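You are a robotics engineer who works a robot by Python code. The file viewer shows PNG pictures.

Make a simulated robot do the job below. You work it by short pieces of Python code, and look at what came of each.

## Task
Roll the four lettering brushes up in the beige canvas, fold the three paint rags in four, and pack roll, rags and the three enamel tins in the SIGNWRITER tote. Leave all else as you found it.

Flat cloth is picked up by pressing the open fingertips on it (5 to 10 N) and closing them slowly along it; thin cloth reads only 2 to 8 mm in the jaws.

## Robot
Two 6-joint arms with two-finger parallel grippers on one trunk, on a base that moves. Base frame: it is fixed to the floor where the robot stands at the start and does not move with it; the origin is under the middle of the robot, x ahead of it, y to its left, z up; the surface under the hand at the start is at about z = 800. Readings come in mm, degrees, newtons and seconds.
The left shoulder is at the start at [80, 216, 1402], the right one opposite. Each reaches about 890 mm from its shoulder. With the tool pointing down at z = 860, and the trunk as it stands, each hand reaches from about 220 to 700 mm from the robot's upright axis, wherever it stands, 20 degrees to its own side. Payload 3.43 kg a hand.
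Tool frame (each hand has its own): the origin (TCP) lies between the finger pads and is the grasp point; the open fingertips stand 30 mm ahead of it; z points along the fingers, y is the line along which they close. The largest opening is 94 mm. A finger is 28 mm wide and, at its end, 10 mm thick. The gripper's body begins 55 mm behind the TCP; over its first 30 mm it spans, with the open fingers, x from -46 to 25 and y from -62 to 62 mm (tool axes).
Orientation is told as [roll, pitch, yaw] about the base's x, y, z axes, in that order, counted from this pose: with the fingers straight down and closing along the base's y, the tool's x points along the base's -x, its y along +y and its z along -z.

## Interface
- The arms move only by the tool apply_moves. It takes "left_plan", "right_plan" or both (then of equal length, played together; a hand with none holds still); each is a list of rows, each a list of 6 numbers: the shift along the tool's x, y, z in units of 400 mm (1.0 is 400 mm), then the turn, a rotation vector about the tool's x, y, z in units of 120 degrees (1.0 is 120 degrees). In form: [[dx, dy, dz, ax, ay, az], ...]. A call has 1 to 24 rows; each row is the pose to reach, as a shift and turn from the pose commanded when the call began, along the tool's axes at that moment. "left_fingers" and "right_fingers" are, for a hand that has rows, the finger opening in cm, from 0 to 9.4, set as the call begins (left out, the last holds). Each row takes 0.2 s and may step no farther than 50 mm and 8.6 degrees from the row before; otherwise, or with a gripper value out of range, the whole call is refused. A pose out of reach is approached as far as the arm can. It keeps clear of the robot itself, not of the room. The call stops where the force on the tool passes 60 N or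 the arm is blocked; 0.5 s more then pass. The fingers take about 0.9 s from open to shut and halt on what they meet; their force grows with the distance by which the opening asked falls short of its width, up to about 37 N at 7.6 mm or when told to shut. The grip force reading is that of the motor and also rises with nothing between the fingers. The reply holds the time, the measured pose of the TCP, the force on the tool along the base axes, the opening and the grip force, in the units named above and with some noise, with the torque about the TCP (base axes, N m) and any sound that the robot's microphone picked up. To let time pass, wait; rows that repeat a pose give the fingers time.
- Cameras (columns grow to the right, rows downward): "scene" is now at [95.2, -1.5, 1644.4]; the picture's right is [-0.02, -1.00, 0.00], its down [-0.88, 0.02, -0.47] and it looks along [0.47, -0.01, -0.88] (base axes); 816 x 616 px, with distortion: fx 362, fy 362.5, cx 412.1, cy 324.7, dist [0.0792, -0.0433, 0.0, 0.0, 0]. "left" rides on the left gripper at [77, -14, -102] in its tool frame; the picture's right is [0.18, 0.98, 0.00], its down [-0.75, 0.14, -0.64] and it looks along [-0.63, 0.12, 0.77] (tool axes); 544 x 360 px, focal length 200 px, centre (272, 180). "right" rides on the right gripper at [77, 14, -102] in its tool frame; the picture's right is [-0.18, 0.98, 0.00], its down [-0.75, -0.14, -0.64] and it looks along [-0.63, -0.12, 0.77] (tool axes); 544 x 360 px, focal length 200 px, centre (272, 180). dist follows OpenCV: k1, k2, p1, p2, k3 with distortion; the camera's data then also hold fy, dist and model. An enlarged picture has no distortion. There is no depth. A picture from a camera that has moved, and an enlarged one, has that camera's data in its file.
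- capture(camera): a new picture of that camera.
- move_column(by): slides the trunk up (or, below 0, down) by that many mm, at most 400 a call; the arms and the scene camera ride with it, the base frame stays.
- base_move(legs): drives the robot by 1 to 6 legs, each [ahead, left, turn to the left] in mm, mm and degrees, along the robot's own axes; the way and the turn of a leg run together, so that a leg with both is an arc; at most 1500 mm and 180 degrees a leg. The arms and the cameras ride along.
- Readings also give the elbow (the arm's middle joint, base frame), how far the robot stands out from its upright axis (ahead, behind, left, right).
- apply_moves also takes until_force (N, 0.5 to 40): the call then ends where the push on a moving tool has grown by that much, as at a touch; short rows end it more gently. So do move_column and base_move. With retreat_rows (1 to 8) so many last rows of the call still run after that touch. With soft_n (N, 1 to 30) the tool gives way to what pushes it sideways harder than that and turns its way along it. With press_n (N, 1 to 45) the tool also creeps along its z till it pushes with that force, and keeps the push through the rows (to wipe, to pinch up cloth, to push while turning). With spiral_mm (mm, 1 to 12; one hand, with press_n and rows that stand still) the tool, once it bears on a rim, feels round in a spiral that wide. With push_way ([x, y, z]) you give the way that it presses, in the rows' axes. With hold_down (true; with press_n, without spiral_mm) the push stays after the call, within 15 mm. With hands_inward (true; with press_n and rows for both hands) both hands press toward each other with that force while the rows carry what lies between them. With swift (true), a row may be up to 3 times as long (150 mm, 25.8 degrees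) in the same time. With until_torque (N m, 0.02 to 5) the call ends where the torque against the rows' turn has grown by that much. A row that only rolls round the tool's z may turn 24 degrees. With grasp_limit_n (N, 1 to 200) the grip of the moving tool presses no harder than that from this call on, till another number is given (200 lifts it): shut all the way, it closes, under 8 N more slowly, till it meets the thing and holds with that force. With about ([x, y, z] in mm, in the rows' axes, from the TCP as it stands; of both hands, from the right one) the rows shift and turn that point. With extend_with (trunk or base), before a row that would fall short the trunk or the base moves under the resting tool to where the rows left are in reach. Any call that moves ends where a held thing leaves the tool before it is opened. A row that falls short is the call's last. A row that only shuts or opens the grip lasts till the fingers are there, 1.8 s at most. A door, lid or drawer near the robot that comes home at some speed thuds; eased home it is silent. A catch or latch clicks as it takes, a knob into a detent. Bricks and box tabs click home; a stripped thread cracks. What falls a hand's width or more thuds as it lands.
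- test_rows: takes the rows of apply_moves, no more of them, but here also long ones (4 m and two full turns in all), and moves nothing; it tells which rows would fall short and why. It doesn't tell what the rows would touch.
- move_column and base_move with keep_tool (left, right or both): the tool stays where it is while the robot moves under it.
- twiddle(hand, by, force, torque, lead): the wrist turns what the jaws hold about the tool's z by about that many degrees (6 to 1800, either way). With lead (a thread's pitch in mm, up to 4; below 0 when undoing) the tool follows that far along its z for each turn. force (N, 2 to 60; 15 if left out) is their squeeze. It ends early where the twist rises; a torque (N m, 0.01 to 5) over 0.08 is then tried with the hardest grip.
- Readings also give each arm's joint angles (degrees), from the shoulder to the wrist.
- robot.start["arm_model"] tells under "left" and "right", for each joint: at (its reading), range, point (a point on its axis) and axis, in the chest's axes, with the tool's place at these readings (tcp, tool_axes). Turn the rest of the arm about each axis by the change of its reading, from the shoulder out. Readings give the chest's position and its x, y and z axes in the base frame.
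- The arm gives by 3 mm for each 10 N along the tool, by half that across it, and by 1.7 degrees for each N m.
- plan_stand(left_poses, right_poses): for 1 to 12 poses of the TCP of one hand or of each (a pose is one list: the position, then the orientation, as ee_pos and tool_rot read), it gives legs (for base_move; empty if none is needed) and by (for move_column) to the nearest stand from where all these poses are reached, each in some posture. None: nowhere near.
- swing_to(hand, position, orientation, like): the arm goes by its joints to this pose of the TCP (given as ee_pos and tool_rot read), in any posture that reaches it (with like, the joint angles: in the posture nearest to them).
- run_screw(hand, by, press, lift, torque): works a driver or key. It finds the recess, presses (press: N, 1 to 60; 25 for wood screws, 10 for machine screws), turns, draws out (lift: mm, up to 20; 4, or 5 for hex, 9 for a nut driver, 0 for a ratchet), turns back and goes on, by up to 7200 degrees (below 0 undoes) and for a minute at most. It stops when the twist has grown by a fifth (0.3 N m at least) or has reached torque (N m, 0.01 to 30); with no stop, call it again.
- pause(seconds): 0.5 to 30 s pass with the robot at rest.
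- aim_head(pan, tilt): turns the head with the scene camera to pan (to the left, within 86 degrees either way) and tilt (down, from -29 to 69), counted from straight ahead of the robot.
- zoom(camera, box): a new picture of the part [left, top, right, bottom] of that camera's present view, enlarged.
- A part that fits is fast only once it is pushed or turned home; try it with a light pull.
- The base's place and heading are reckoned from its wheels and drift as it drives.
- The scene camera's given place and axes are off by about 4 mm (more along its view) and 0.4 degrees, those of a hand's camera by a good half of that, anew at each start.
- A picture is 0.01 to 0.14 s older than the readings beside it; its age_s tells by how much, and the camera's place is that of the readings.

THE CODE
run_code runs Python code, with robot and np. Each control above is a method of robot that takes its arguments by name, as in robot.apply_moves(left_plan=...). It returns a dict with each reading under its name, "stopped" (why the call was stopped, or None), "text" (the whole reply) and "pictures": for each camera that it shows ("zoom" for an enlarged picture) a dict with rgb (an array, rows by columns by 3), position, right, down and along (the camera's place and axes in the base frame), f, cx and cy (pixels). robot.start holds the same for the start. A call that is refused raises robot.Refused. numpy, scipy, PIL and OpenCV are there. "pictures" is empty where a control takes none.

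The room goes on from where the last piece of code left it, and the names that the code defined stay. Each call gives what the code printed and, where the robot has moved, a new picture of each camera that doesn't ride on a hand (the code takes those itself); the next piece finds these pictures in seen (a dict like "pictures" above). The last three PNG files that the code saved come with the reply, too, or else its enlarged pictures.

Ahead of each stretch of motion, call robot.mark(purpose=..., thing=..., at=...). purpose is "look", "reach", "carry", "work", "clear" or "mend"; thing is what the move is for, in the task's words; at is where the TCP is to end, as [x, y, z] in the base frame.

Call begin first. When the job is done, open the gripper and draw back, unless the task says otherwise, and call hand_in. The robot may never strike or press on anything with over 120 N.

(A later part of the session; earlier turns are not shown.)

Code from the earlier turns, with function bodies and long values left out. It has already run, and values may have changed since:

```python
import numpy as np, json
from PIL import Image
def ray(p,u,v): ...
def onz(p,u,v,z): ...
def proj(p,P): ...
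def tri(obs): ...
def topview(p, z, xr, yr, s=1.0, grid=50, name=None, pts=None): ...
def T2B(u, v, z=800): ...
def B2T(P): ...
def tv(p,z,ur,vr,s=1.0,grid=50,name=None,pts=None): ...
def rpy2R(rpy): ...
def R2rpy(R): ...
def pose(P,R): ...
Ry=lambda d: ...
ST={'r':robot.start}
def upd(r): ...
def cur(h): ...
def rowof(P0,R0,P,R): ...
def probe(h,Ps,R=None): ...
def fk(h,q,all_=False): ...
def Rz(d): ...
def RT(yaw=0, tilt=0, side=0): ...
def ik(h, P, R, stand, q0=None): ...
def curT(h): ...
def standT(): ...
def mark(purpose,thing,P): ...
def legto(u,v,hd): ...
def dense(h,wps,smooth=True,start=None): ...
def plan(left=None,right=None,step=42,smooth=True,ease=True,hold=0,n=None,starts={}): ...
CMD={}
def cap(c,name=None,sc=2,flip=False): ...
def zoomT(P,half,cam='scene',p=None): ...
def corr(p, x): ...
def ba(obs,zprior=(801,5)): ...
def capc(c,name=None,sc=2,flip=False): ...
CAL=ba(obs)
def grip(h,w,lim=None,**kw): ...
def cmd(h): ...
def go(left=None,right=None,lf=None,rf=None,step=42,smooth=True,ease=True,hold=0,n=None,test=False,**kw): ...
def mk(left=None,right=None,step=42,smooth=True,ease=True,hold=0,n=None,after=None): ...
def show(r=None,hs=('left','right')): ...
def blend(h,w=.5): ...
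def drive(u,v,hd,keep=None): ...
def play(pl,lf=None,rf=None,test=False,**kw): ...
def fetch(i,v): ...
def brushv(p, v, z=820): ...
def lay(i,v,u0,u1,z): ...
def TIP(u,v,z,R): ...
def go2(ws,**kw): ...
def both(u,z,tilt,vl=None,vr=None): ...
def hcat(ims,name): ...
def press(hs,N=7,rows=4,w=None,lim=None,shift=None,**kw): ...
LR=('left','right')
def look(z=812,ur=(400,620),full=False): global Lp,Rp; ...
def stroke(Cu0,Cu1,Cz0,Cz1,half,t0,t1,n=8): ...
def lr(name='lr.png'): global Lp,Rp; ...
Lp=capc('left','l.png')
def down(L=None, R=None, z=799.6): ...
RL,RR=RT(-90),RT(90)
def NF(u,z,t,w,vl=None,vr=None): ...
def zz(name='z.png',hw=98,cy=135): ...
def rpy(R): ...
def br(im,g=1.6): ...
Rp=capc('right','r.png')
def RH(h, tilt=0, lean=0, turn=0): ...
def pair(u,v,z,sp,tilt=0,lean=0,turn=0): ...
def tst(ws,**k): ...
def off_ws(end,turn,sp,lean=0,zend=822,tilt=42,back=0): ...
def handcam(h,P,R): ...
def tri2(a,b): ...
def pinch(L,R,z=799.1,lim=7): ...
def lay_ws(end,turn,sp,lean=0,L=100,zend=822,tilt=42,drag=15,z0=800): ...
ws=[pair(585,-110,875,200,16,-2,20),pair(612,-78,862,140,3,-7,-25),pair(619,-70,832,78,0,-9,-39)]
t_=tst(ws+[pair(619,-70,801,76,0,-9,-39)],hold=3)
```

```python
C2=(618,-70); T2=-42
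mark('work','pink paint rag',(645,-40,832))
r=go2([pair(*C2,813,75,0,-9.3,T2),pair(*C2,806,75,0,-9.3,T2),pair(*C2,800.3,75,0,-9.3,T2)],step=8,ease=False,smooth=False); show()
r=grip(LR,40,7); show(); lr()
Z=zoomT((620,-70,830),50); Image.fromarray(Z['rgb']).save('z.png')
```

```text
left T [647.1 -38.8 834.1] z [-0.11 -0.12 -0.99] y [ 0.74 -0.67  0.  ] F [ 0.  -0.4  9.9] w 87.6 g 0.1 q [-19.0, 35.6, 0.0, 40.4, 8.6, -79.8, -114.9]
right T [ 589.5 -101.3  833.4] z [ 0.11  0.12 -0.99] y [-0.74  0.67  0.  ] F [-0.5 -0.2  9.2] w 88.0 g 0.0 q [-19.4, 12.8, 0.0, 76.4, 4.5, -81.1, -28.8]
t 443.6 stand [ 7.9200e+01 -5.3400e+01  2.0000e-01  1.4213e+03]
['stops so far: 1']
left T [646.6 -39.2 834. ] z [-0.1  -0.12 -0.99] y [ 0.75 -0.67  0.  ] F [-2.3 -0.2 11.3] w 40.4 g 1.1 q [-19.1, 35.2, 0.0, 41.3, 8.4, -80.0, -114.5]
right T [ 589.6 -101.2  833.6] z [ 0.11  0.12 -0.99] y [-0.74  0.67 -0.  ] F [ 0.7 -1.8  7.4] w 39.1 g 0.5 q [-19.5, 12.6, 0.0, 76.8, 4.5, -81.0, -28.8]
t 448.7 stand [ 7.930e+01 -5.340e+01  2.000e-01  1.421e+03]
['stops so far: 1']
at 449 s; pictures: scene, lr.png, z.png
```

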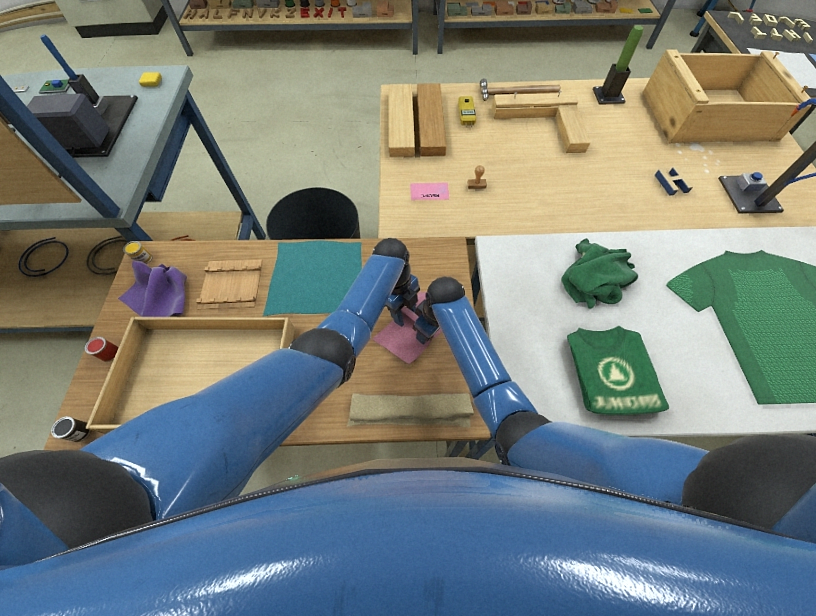

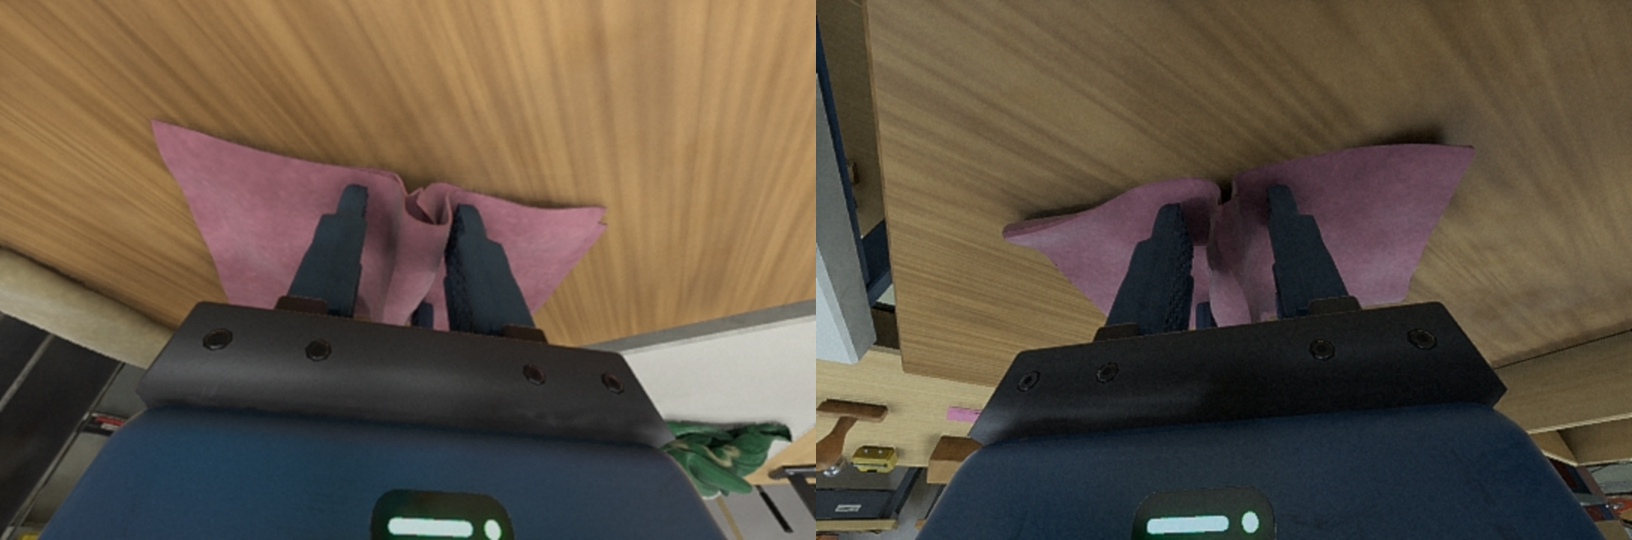

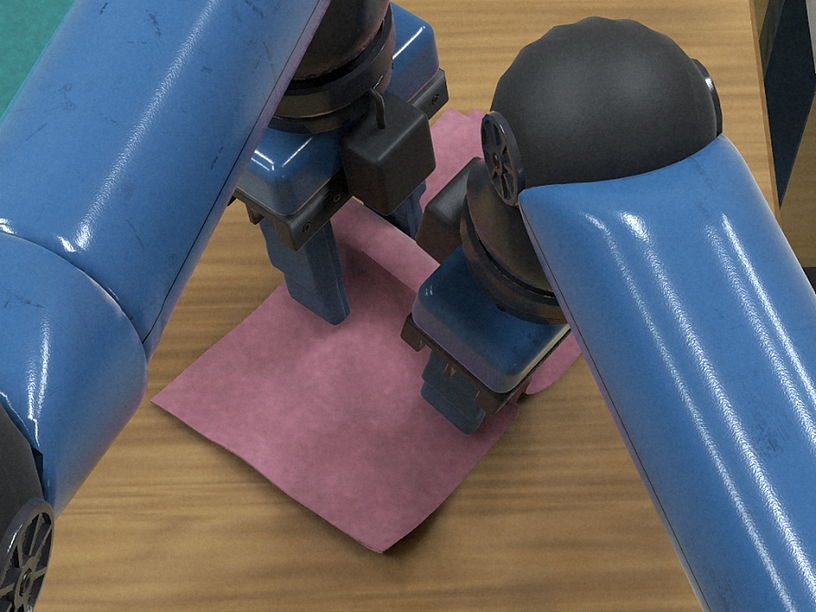

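```python
r=grip(LR,0,20); show()
if max(ST['r']['left_width'],ST['r']['right_width'])>8: r=grip(LR,0,200); show()
CMD.clear()
zz('z2.png',hw=110,cy=140)
Z=zoomT((620,-70,830),50); Image.fromarray(Z['rgb']).save('z.png')
```

```text
left T [646.5 -39.1 834.1] z [-0.1  -0.12 -0.99] y [ 0.75 -0.67  0.  ] F [-0.5 -1.7 10.2] w 12.8 g 18.4 q [-19.1, 35.2, 0.0, 41.3, 8.5, -80.1, -114.5]
right T [ 589.4 -100.3  833.5] z [ 0.11  0.12 -0.99] y [-0.74  0.67 -0.  ] F [-2.2  0.   5.9] w 4.3 g 37.3 q [-19.5, 12.7, 0.0, 76.7, 4.5, -81.1, -28.7]
t 451.0 stand [ 7.920e+01 -5.340e+01  2.000e-01  1.421e+03]
['stops so far: 1']
left T [646.5 -39.1 834.1] z [-0.1  -0.12 -0.99] y [ 0.75 -0.67  0.  ] F [-1.1 -2.1 10.2] w 11.1 g 34.4 q [-19.1, 34.9, 0.0, 41.8, 8.5, -80.1, -114.5]
right T [ 589.4 -100.4  833.5] z [ 0.11  0.12 -0.99] y [-0.74  0.67  0.  ] F [-1.9  0.9  5.8] w 4.3 g 37.1 q [-19.5, 12.7, 0.0, 76.6, 4.5, -81.1, -28.7]
t 452.0 stand [ 7.930e+01 -5.340e+01  2.000e-01  1.421e+03]
['stops so far: 1']
at 452 s; pictures: scene, z2.png, z.png
```

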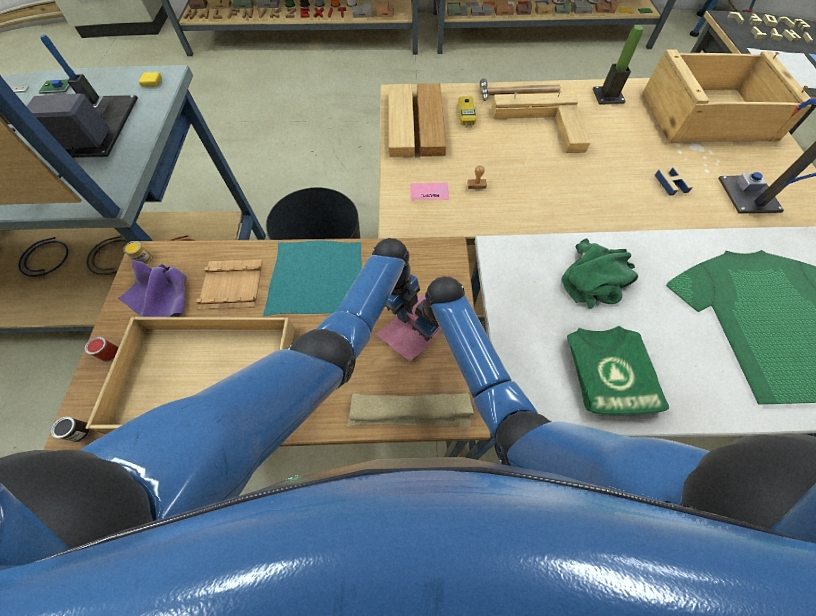

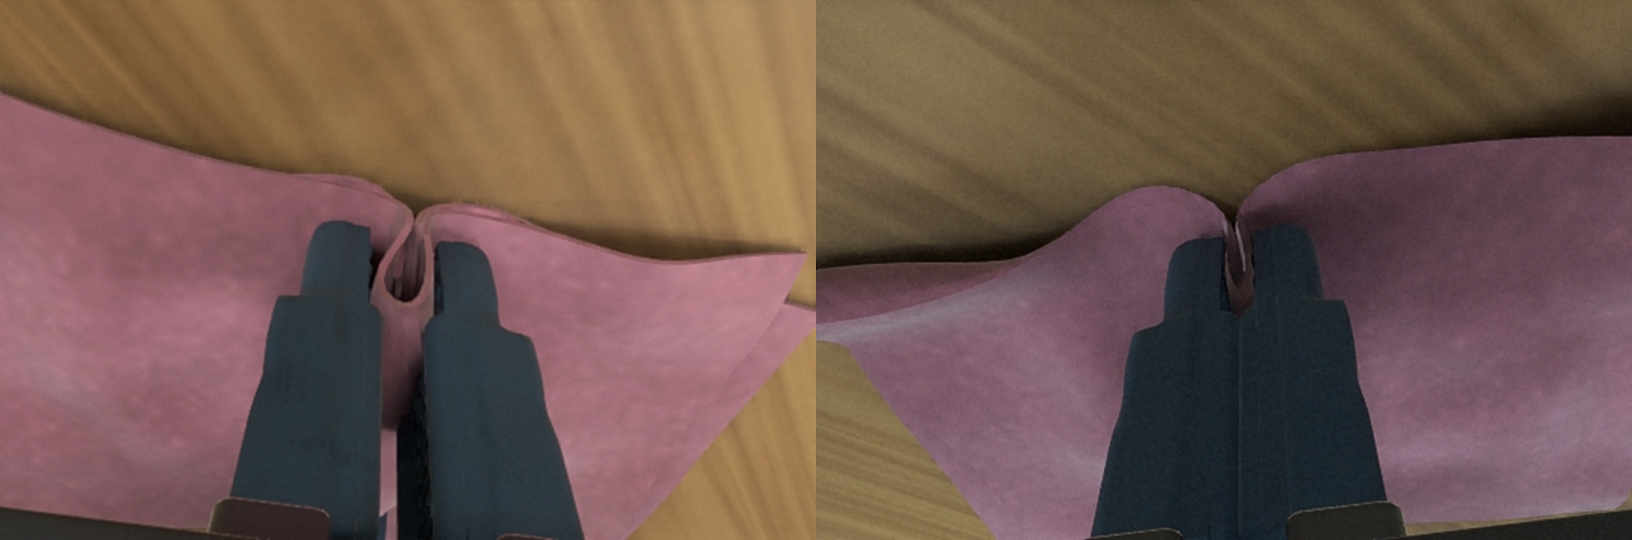

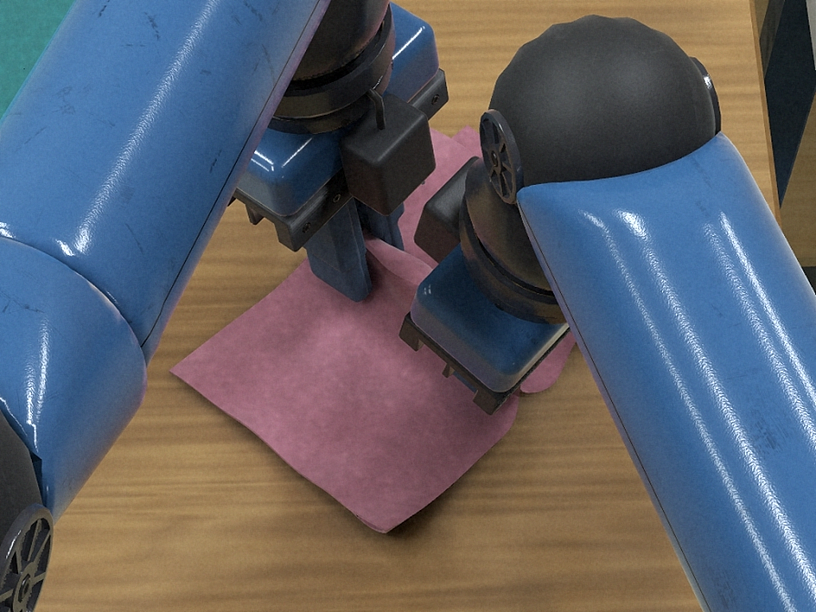

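```python
END=(672,-155); LN=-9.3
wl=lay_ws(END,0,75,LN,L=84,zend=825,drag=14)
ws=[pair(*C2,850,75,1,LN,T2),pair(640,-80,908,75,4,LN,-34),pair(715,-125,916,75,8,LN,-14),wl[0]]
t_=tst(ws+wl[1:],hold=1); print(t_)
if t_.startswith('every'):
    mark('work','pink paint rag',(778,-113,938))
    r=go2(ws,step=28); show(); lr()
    Z=zoomT((780,-155,880),50); Image.fromarray(Z['rgb']).save('z.png')
    zz('z2.png',hw=80,cy=115)
```

```text
left hand would fall short: row 8, 9, 10, 11, 12, 13, 14, 15 (row 8: the arm is stretched; short by 12.0 mm and 2.0 degrees; the last pose is in reach with the trunk moved by -250.0 mm; with extend_with the robot looks for a place
at 452 s; pictures: scene
```

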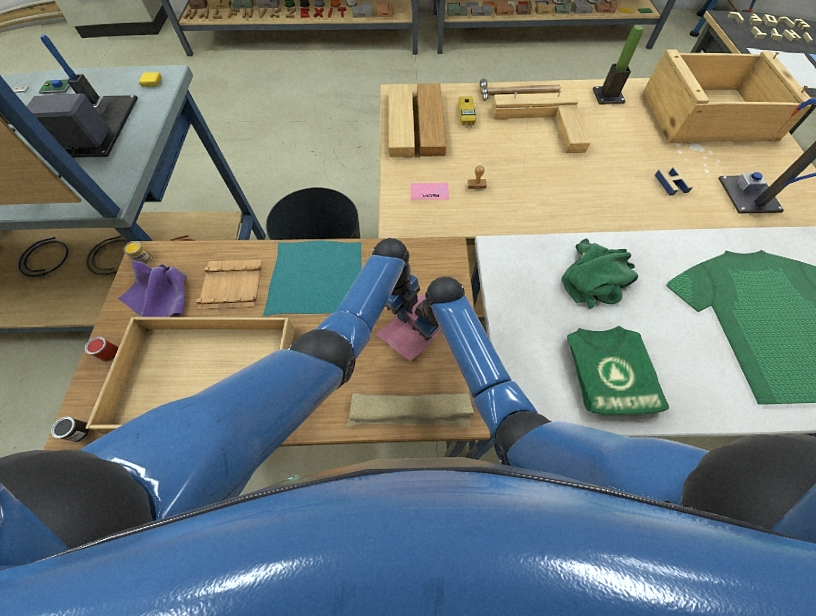

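```python
def chk(ws,st=None):
    st=st or standT(); out=[]
    for w in ws:
        out.append([(ik(h,*p,st)) for h,p in zip(LR,w) if p is not None])
    for o in out: print('  '.join(f"{q[0]:4.0f} el{q[3]:4.0f} w{q[5]:5.0f} r{q[6]:5.0f} e{e}" for q,e in o))
def lay_ws(end,turn,sp,lean=0,L=100,zend=822,tilt=42,drag=15,z0=800,t0=9):
    d=Rz(turn)@np.array([1.,0,0]); out=[]; h=zend-z0; D=np.sqrt(L*L-h*h)+drag
    for s,z,f in ((D+18,z0+L+24,0),(D,z0+L,.24),(D*.72,z0+h+(L-h)*.77,.52),(D*.4,z0+h+(L-h)*.39,.79),(D*.16,z0+h+(L-h)*.12,.97),(0,zend,1)):
        out.append(pair(end[0]+d[0]*s,end[1]+d[1]*s,z,sp,t0+(tilt-t0)*f,lean,turn))
    return out
END=(655,-155)
wl=lay_ws(END,0,75,LN,L=84,zend=825,drag=14,t0=20)
ws=[pair(*C2,850,75,1,LN,T2),pair(636,-78,906,75,6,LN,-33),pair(705,-122,914,75,15,LN,-13),wl[0]]
chk(ws+wl[1:])
t_=tst(ws+wl[1:],hold=1); print(t_)
if t_.startswith('every'):
    mark('work','pink paint rag',(757,-113,936))
    r=go2(ws,step=28); show(); lr()
    Z=zoomT((765,-155,880),50); Image.fromarray(Z['rgb']).save('z.png')
    zz('z2.png',hw=80,cy=115)
```

```text
-19 el  56 w  -91 r -113 e0.0   -20 el  86 w  -89 r  -28 e0.0
 -18 el  71 w  -96 r -104 e0.0   -19 el  93 w  -96 r  -39 e0.0
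 -22 el  66 w  -81 r  -83 e0.0   -10 el  84 w  -87 r  -67 e0.0
 -25 el  47 w  -66 r  -67 e0.0    -4 el  68 w  -77 r  -88 e0.0
 -26 el  55 w  -62 r  -65 e0.0    -4 el  73 w  -70 r  -89 e0.0
 -29 el  64 w  -57 r  -62 e0.0    -5 el  81 w  -63 r  -89 e0.0
 -32 el  69 w  -50 r  -56 e0.0    -5 el  85 w  -53 r  -90 e0.0
 -34 el  70 w  -45 r  -51 e0.0    -6 el  86 w  -45 r  -91 e0.0
 -36 el  71 w  -44 r  -48 e0.0    -6 el  87 w  -43 r  -90 e0.0
every row is in reach
left T [ 758.1 -112.7  931.7] z [ 0.33 -0.17 -0.93] y [ 0.94 -0.    0.34] F [ 0.8 -3.   1.5] w 11.1 g 35.0 q [-24.4, 41.1, 0.0, 46.7, 1.0, -66.0, -67.9]
right T [ 757.1 -198.1  930.9] z [ 0.33  0.17 -0.93] y [-0.94  0.   -0.33] F [-2.3  3.1 -0.5] w 4.2 g 36.7 q [-4.1, 29.4, 0.0, 66.9, 8.3, -76.3, -87.8]
t 454.9 stand [ 7.930e+01 -5.340e+01  2.000e-01  1.421e+03]
['stops so far: 1']
at 456 s; pictures: scene, lr.png, z.png, z2.png
```

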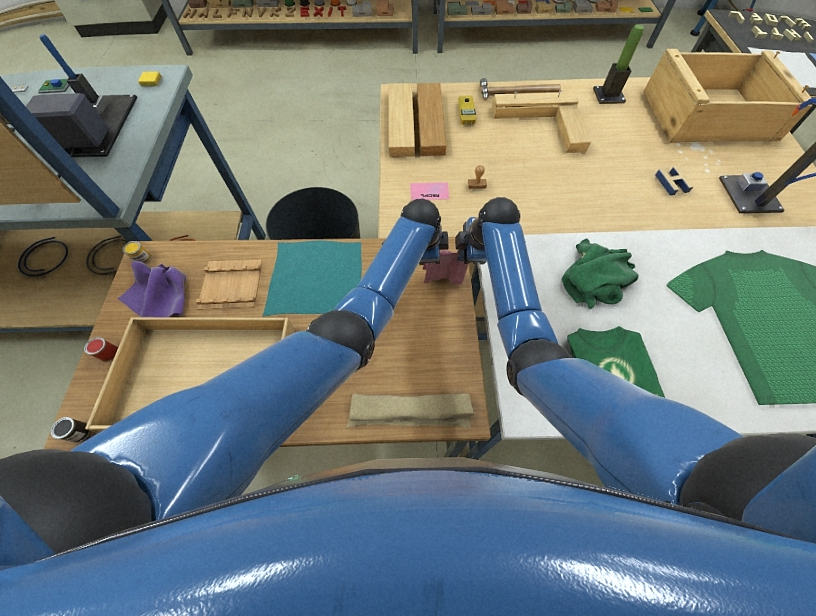

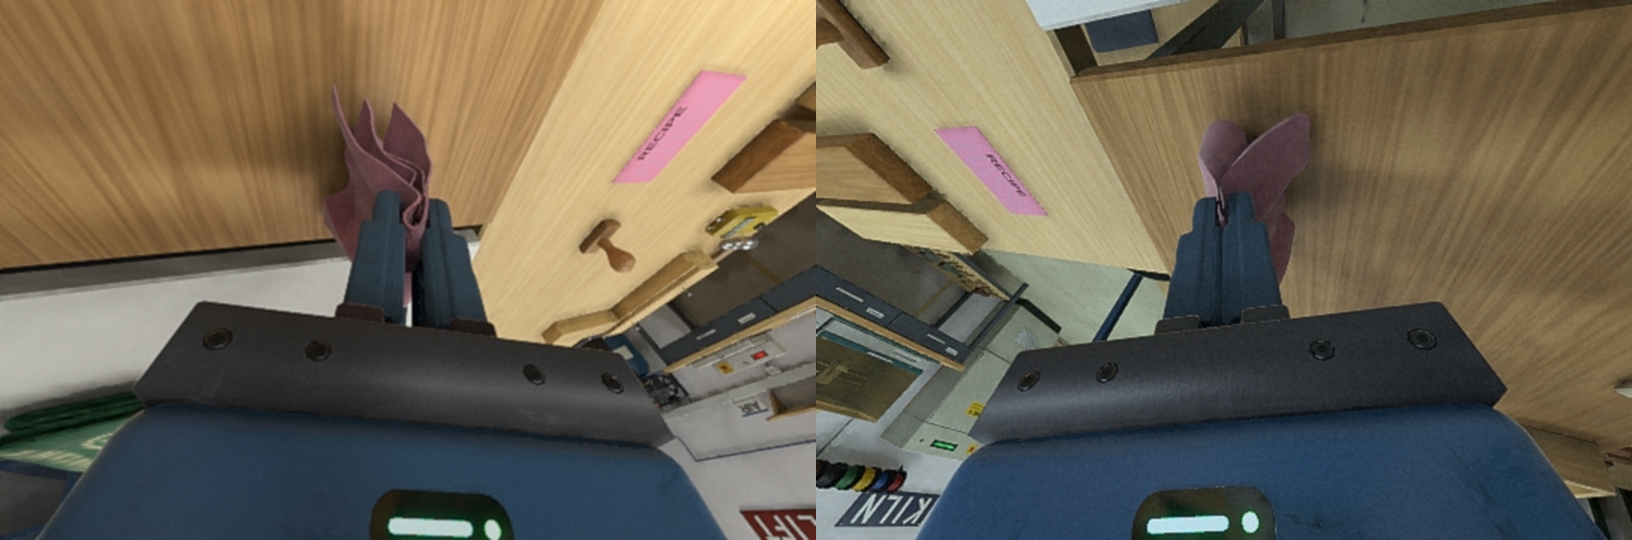

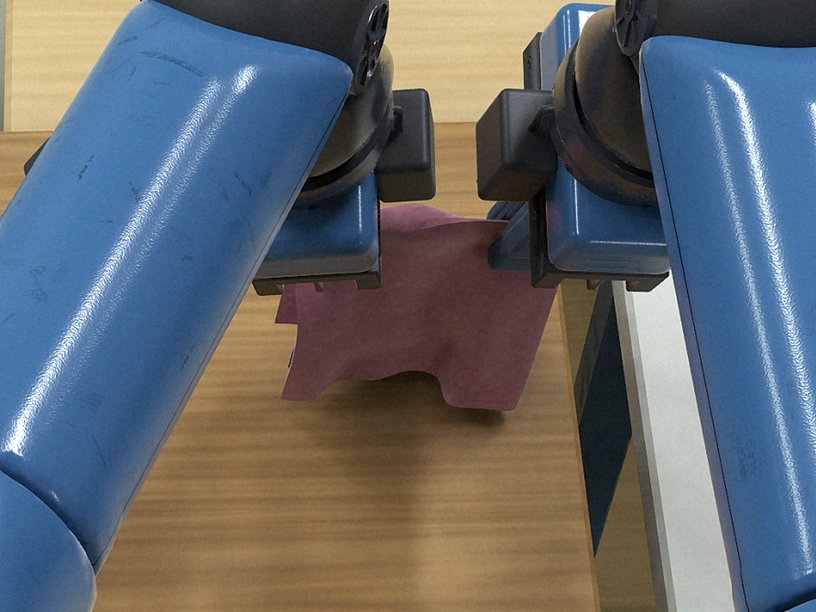

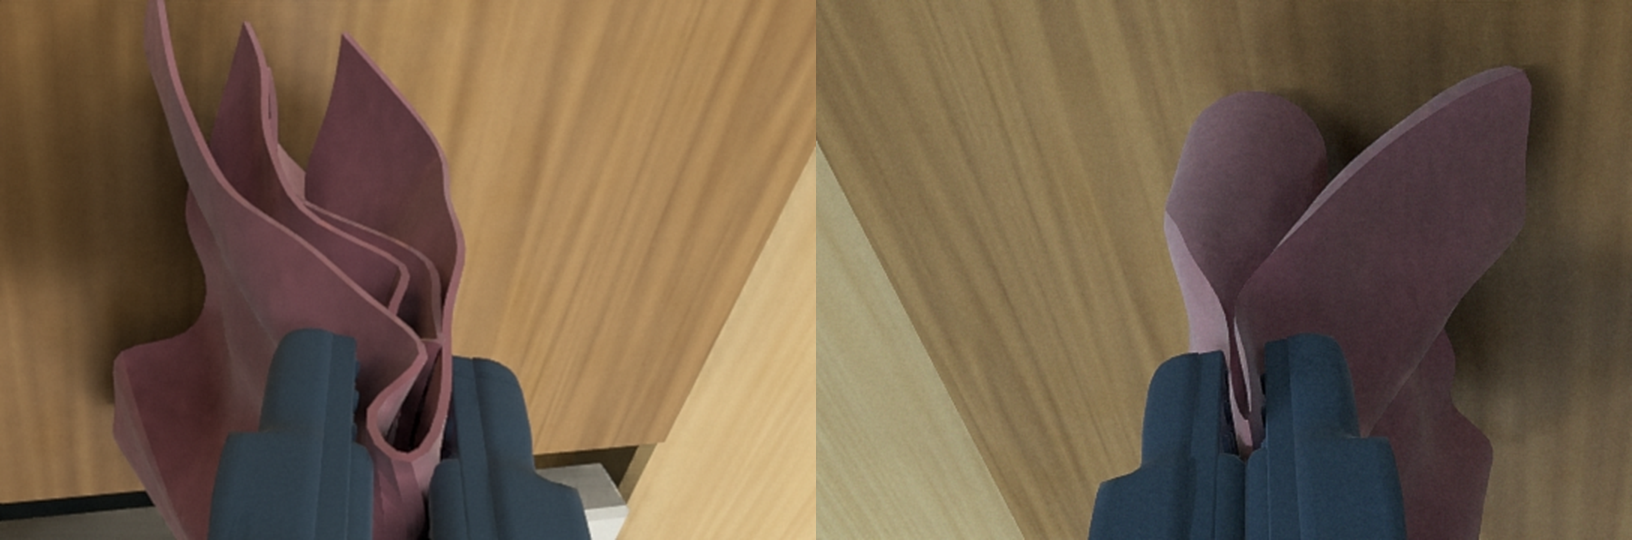

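```python
wl=[pair(757,-155,893,75,32,LN),pair(733,-155,880,75,39,LN),pair(700,-155,858,75,43,LN),pair(668,-155,836,75,45,LN),pair(650,-155,826,75,45,LN)]
wo=[pair(622,-155,828,78,45,LN),pair(598,-155,838,84,44,LN),pair(585,-155,868,100,38,LN)]
print(tst(wl+wo,hold=1))
mark('work','pink paint rag',(629,-113,847))
r=go2(wl,step=20); show()
Z=zoomT((690,-155,820),45); Image.fromarray(Z['rgb']).save('z.png')
mark('clear','pink paint rag',(567,-100,890))
r=go([cmd('left')],[cmd('right')],lf=30,rf=28,n=1,hold=1,grasp_limit_n=200)
r=go2(wo,step=18,ease=False); show(); lr()
Z=corr(zoomT((690,-155,810),45),CAL['scene']); tv(Z,806,(580,800),(-250,-50),4,25,'top.png')
```

```text
every row is in reach
left T [ 628.4 -112.8  845.8] z [ 0.7  -0.17 -0.7 ] y [0.71 0.01 0.7 ] F [-0.8 -1.8  2.4] w 11.2 g 34.8 q [-36.3, 9.3, 0.0, 72.8, -24.7, -41.5, -44.9]
right T [ 629.  -197.5  846.5] z [ 0.7   0.16 -0.7 ] y [-0.71 -0.   -0.71] F [-1.6  1.4  0.2] w 4.0 g 36.5 q [-7.0, -3.3, 0.0, 87.8, 6.7, -39.4, -90.4]
t 458.7 stand [ 7.920e+01 -5.340e+01  2.000e-01  1.421e+03]
['stops so far: 1']
left T [565.8 -99.9 891.4] z [ 0.6  -0.16 -0.78] y [ 0.79 -0.    0.61] F [-1.6  0.8  0.6] w 30.1 g 0.1 q [-39.0, 0.9, 0.0, 94.3, -17.1, -60.2, -50.6]
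right T [ 566.9 -209.2  891.5] z [ 0.61  0.16 -0.78] y [-0.79  0.   -0.62] F [-2.3  0.4  1. ] w 28.1 g 0.1 q [-5.8, -11.6, 0.0, 106.9, 6.5, -56.7, -88.7]
t 461.2 stand [ 7.930e+01 -5.340e+01  2.000e-01  1.421e+03]
['stops so far: 1']
at 461 s; pictures: scene, z.png, lr.png, top.png
```

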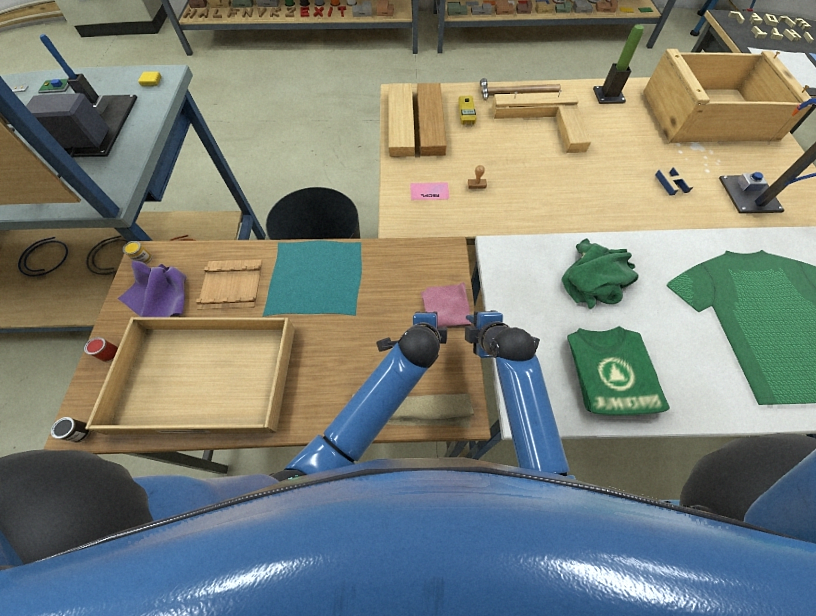

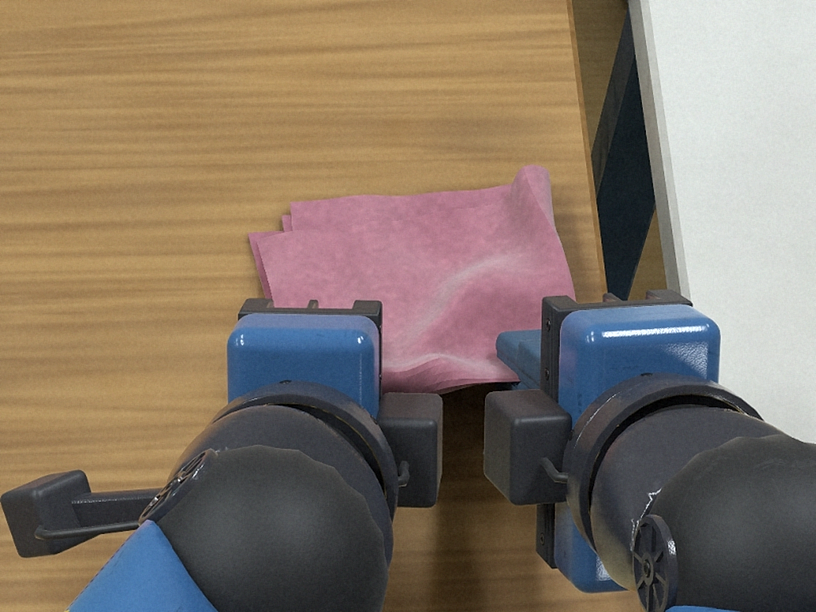

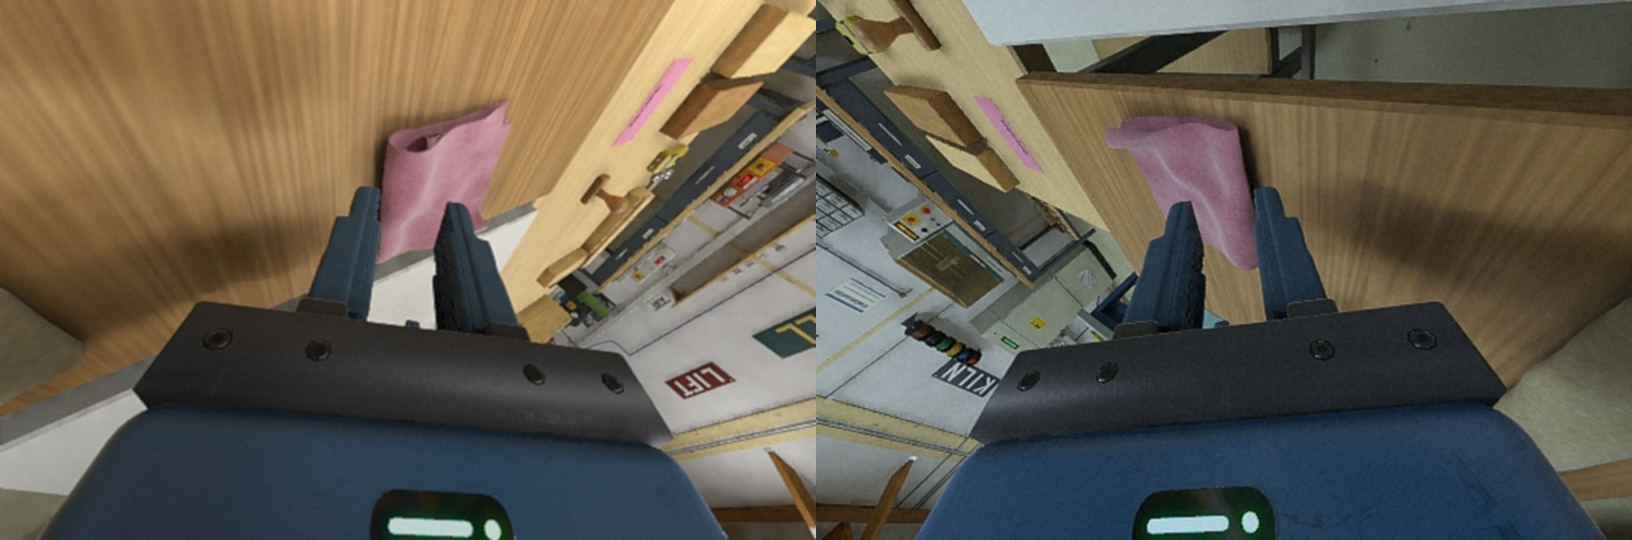

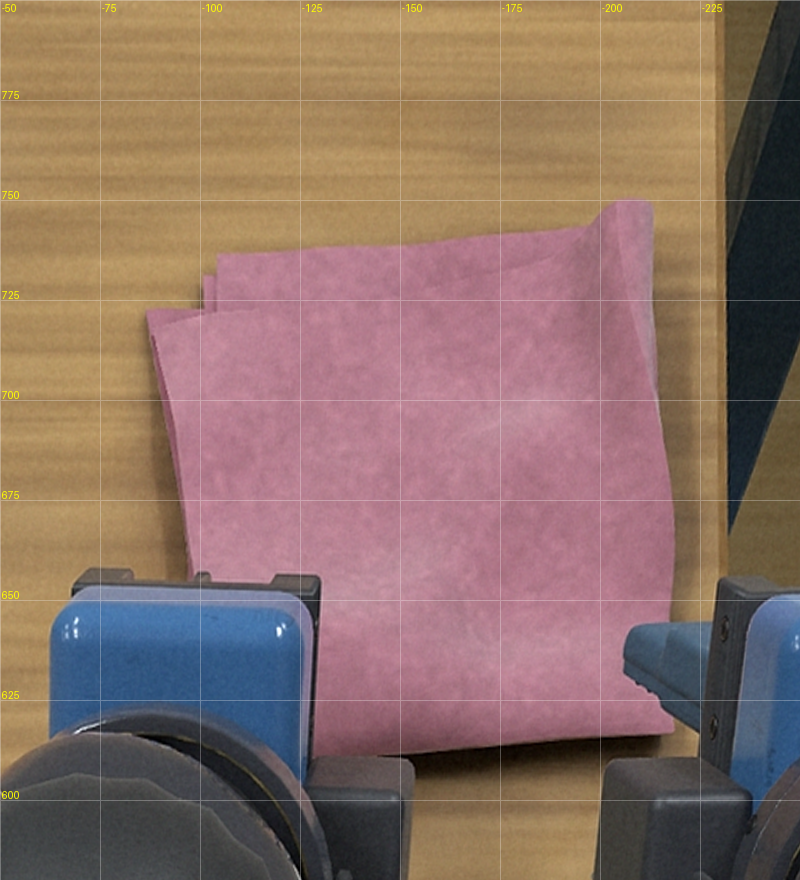

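```python
mark('reach','teal paint rag',(785,325,860))
s=standT()
r=upd(robot.base_move(legs=[[8,110,0],[188-s[0]-8,160-s[1]-110,-s[2]]])); CMD.clear(); show()
Z=corr(zoomT((785,215,800),75),CAL['scene']); tv(Z,802,(620,940),(50,400),2.5,25,'top.png'); lr()
```

```text
left T [675.6 113.8 891.1] z [ 0.61 -0.16 -0.78] y [ 0.79 -0.    0.61] F [-1.2  0.5  1.2] w 30.1 g 0.1 q [-39.0, 1.0, 0.0, 94.2, -17.2, -60.1, -50.5]
right T [675.8   4.7 891.2] z [ 0.61  0.16 -0.78] y [-0.79  0.   -0.62] F [-0.5 -0.1  0.5] w 28.1 g 0.1 q [-5.9, -11.7, 0.0, 106.9, 6.4, -56.6, -88.7]
t 464.1 stand [1.900e+02 1.578e+02 1.000e-01 1.421e+03]
['stops so far: 1']
at 464 s; pictures: scene, top.png, lr.png
```

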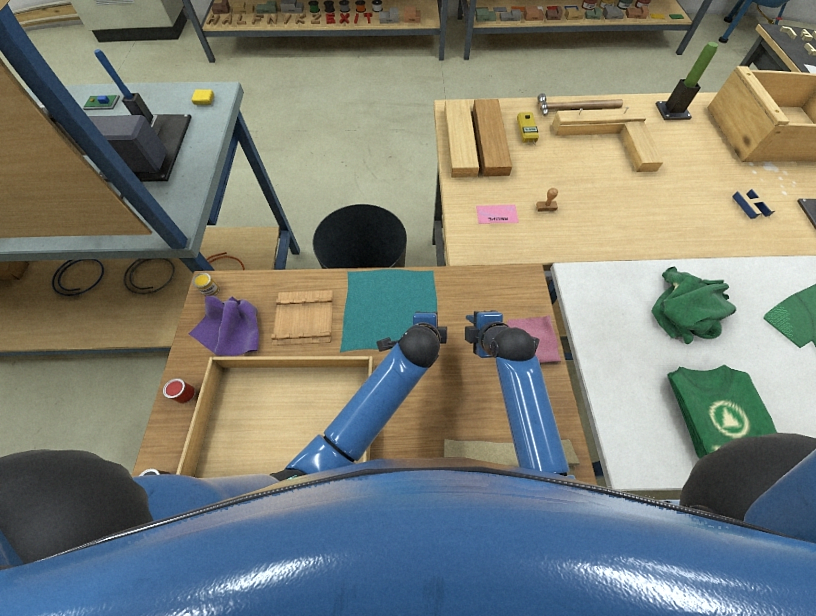

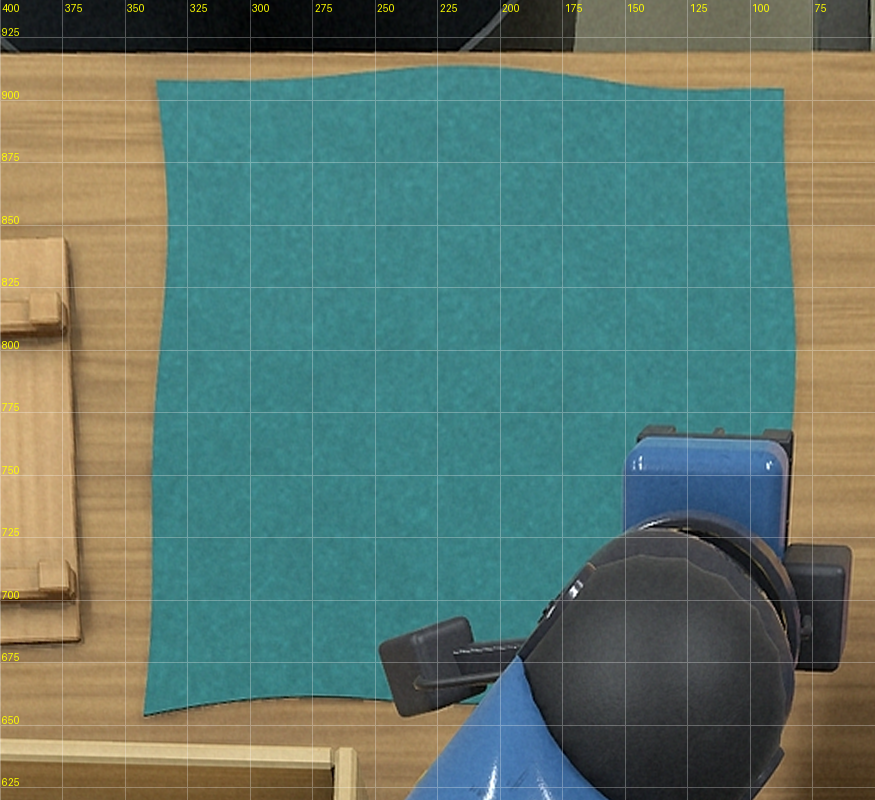

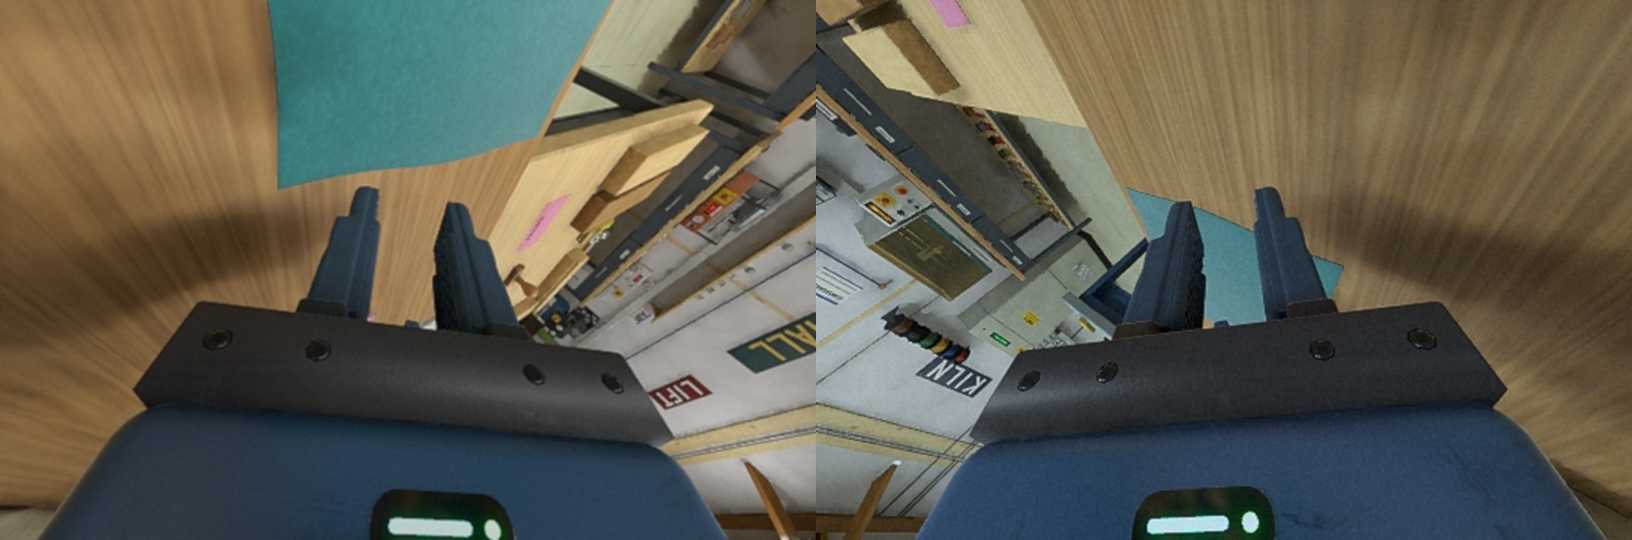

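```python
Lw=[TIP(750,240,868,RH('left',16,-3)),TIP(784,320.5,826,RL)]; Rw=[TIP(745,55,866,RH('right',16,-3)),TIP(781,98.5,826,RR)]
chk(list(zip(Lw,Rw))+[(TIP(784,320.5,799,RL),TIP(781,98.5,799,RR))])
r=go(Lw,Rw,lf=48,rf=48); show(); lr()
a=tv(Lp,802,(640,930),(260,370),3,10); b=tv(Rp,802,(640,930),(50,160),3,10)
hcat([a,b],'top.png')
```

```text
-16 el  88 w  -84 r  -74 e0.0   -14 el  90 w  -84 r  -77 e0.0
  -6 el  58 w  -86 r  -84 e0.0   -17 el  52 w  -84 r  -73 e0.0
  -6 el  51 w  -80 r  -84 e0.0   -17 el  43 w  -77 r  -73 e0.0
left T [783.6 320.2 856.5] z [ 0.  0. -1.] y [ 1. -0.  0.] F [-0.5 -0.7  0. ] w 48.1 g 0.0 q [-6.1, 27.9, 0.0, 58.5, -0.2, -86.3, -84.0]
right T [780.4  97.8 856.1] z [-0.  0. -1.] y [-1. -0.  0.] F [-1.5 -0.4  0. ] w 48.1 g 0.0 q [-16.8, 32.0, 0.0, 51.6, 0.1, -83.7, -73.3]
t 466.6 stand [1.898e+02 1.577e+02 1.000e-01 1.421e+03]
['stops so far: 1']
at 467 s; pictures: scene, lr.png, top.png
```

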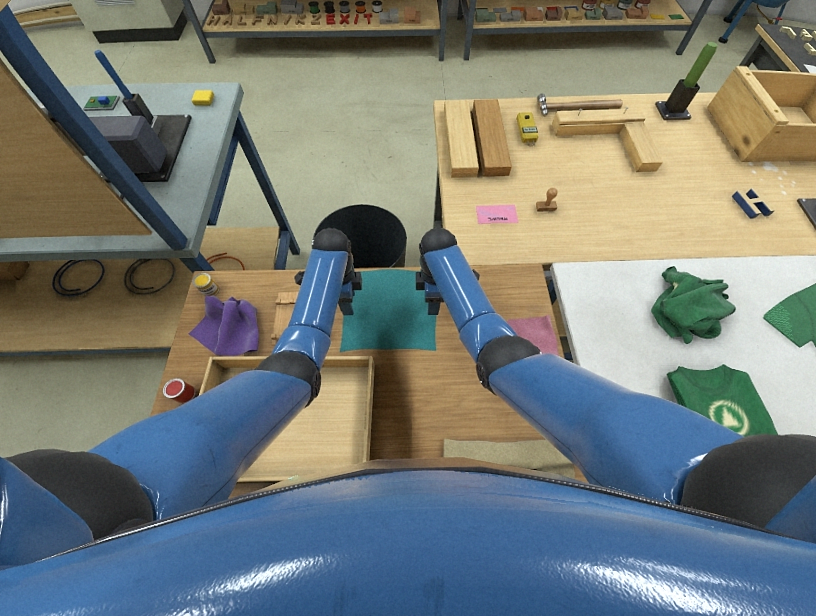

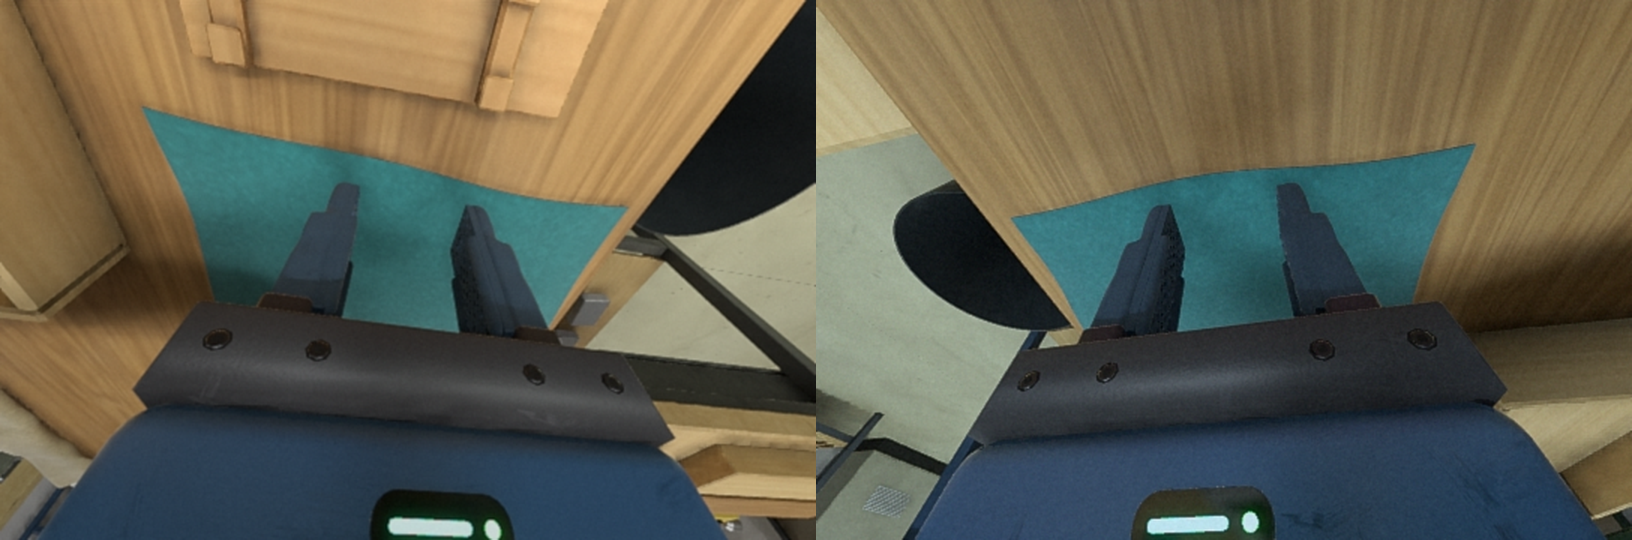

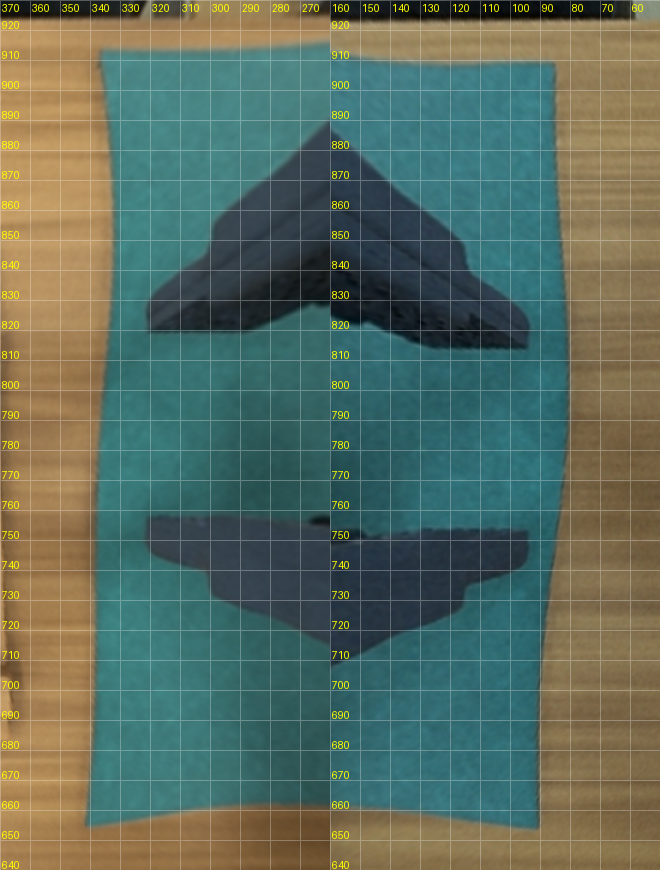

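```python
END=(702,110); SP=220
wl=lay_ws(END,48,SP,L=101)
w0=[pair(782.5,209.5,860,SP,2),pair(784,208,925,SP,7,0,12),wl[0]]
chk(w0+wl[1:]+off_ws(END,48,SP,back=6))
mark('reach','teal paint rag',(783.5,319.5,831))
wl_,wr_=pinch((783.5,319.5,RL),(781.5,99.5,RR))
if 1.5<wl_<6 and 1.5<wr_<6:
    mark('work','teal paint rag',(705,280,955))
    r=go2(w0,step=30,lf=0,rf=0,grasp_limit_n=20); show()
    Z=corr(zoomT((785,205,880),70),CAL['scene']); Image.fromarray(Z['rgb']).save('z.png')
zz('z3.png',hw=70,cy=105)
```

```text
-6 el  69 w  -92 r  -84 e0.0   -17 el  62 w  -90 r  -73 e0.0
  -8 el  89 w -102 r  -71 e0.0   -17 el  72 w  -95 r  -85 e0.0
 -16 el  97 w -107 r  -29 e0.0   -16 el  46 w  -83 r -122 e0.0
 -22 el  97 w -100 r  -24 e0.0   -13 el  57 w  -79 r -125 e0.0
 -32 el  96 w  -96 r  -15 e0.0    -9 el  69 w  -74 r -131 e0.0
 -41 el  88 w  -92 r   -2 e0.0    -3 el  73 w  -66 r -140 e0.0
 -48 el  80 w  -91 r    7 e0.0     1 el  73 w  -60 r -150 e0.0
 -51 el  77 w  -92 r   11 e0.0     3 el  74 w  -60 r -154 e0.0
 -55 el  78 w  -95 r   13 e0.0     6 el  79 w  -63 r -155 e0.0
 -54 el  87 w -100 r    8 e0.0     6 el  87 w  -73 r -147 e0.0
left T [783.8 319.  831.6] z [ 0.  0. -1.] y [ 1. -0.  0.] F [0.1 1.8 3.5] w 48.1 g 0.1 q [-6.2, 29.4, 0.0, 51.3, -0.3, -80.6, -83.8]
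right T [781.7  99.1 831.5] z [ 0.  0. -1.] y [-1. -0. -0.] F [-0.9 -0.2  3.3] w 48.1 g 0.1 q [-16.9, 34.4, 0.0, 42.7, 0.1, -77.1, -73.2]
t 467.7 stand [1.8980e+02 1.5770e+02 1.0000e-01 1.4212e+03]
['stops so far: 1']
left T [784.1 319.  831.4] z [ 0.  0. -1.] y [ 1. -0.  0.] F [-1.2  2.2  5.7] w 2.7 g 17.0 q [-6.1, 29.6, 0.0, 51.0, -0.1, -80.6, -83.9]
right T [781.3  99.4 831.5] z [ 0.01 -0.   -1.  ] y [-1.    0.   -0.01] F [-0.4 -0.3  3.3] w 2.9 g 8.1 q [-17.0, 34.0, 0.0, 43.5, -0.2, -77.1, -72.9]
t 471.8 stand [1.897e+02 1.576e+02 1.000e-01 1.421e+03]
['stops so far: 1']
left T [704.9 278.4 953.2] z [ 0.1   0.11 -0.99] y [0.66 0.73 0.15] F [-0.3 -0.9  1.9] w 2.5 g 18.2 q [-15.9, 13.7, 0.0, 97.2, -8.0, -106.8, -28.7]
right T [869.2 131.  951.6] z [ 0.1   0.11 -0.99] y [-0.66 -0.73 -0.15] F [-0.9 -0.9 -1.3] w 2.5 g 18.1 q [-15.9, 45.9, 0.0, 43.4, 4.8, -82.1, -122.5]
t 475.0 stand [1.897e+02 1.576e+02 1.000e-01 1.421e+03]
['stops so far: 1']
at 476 s; pictures: scene, z.png, z3.png
```

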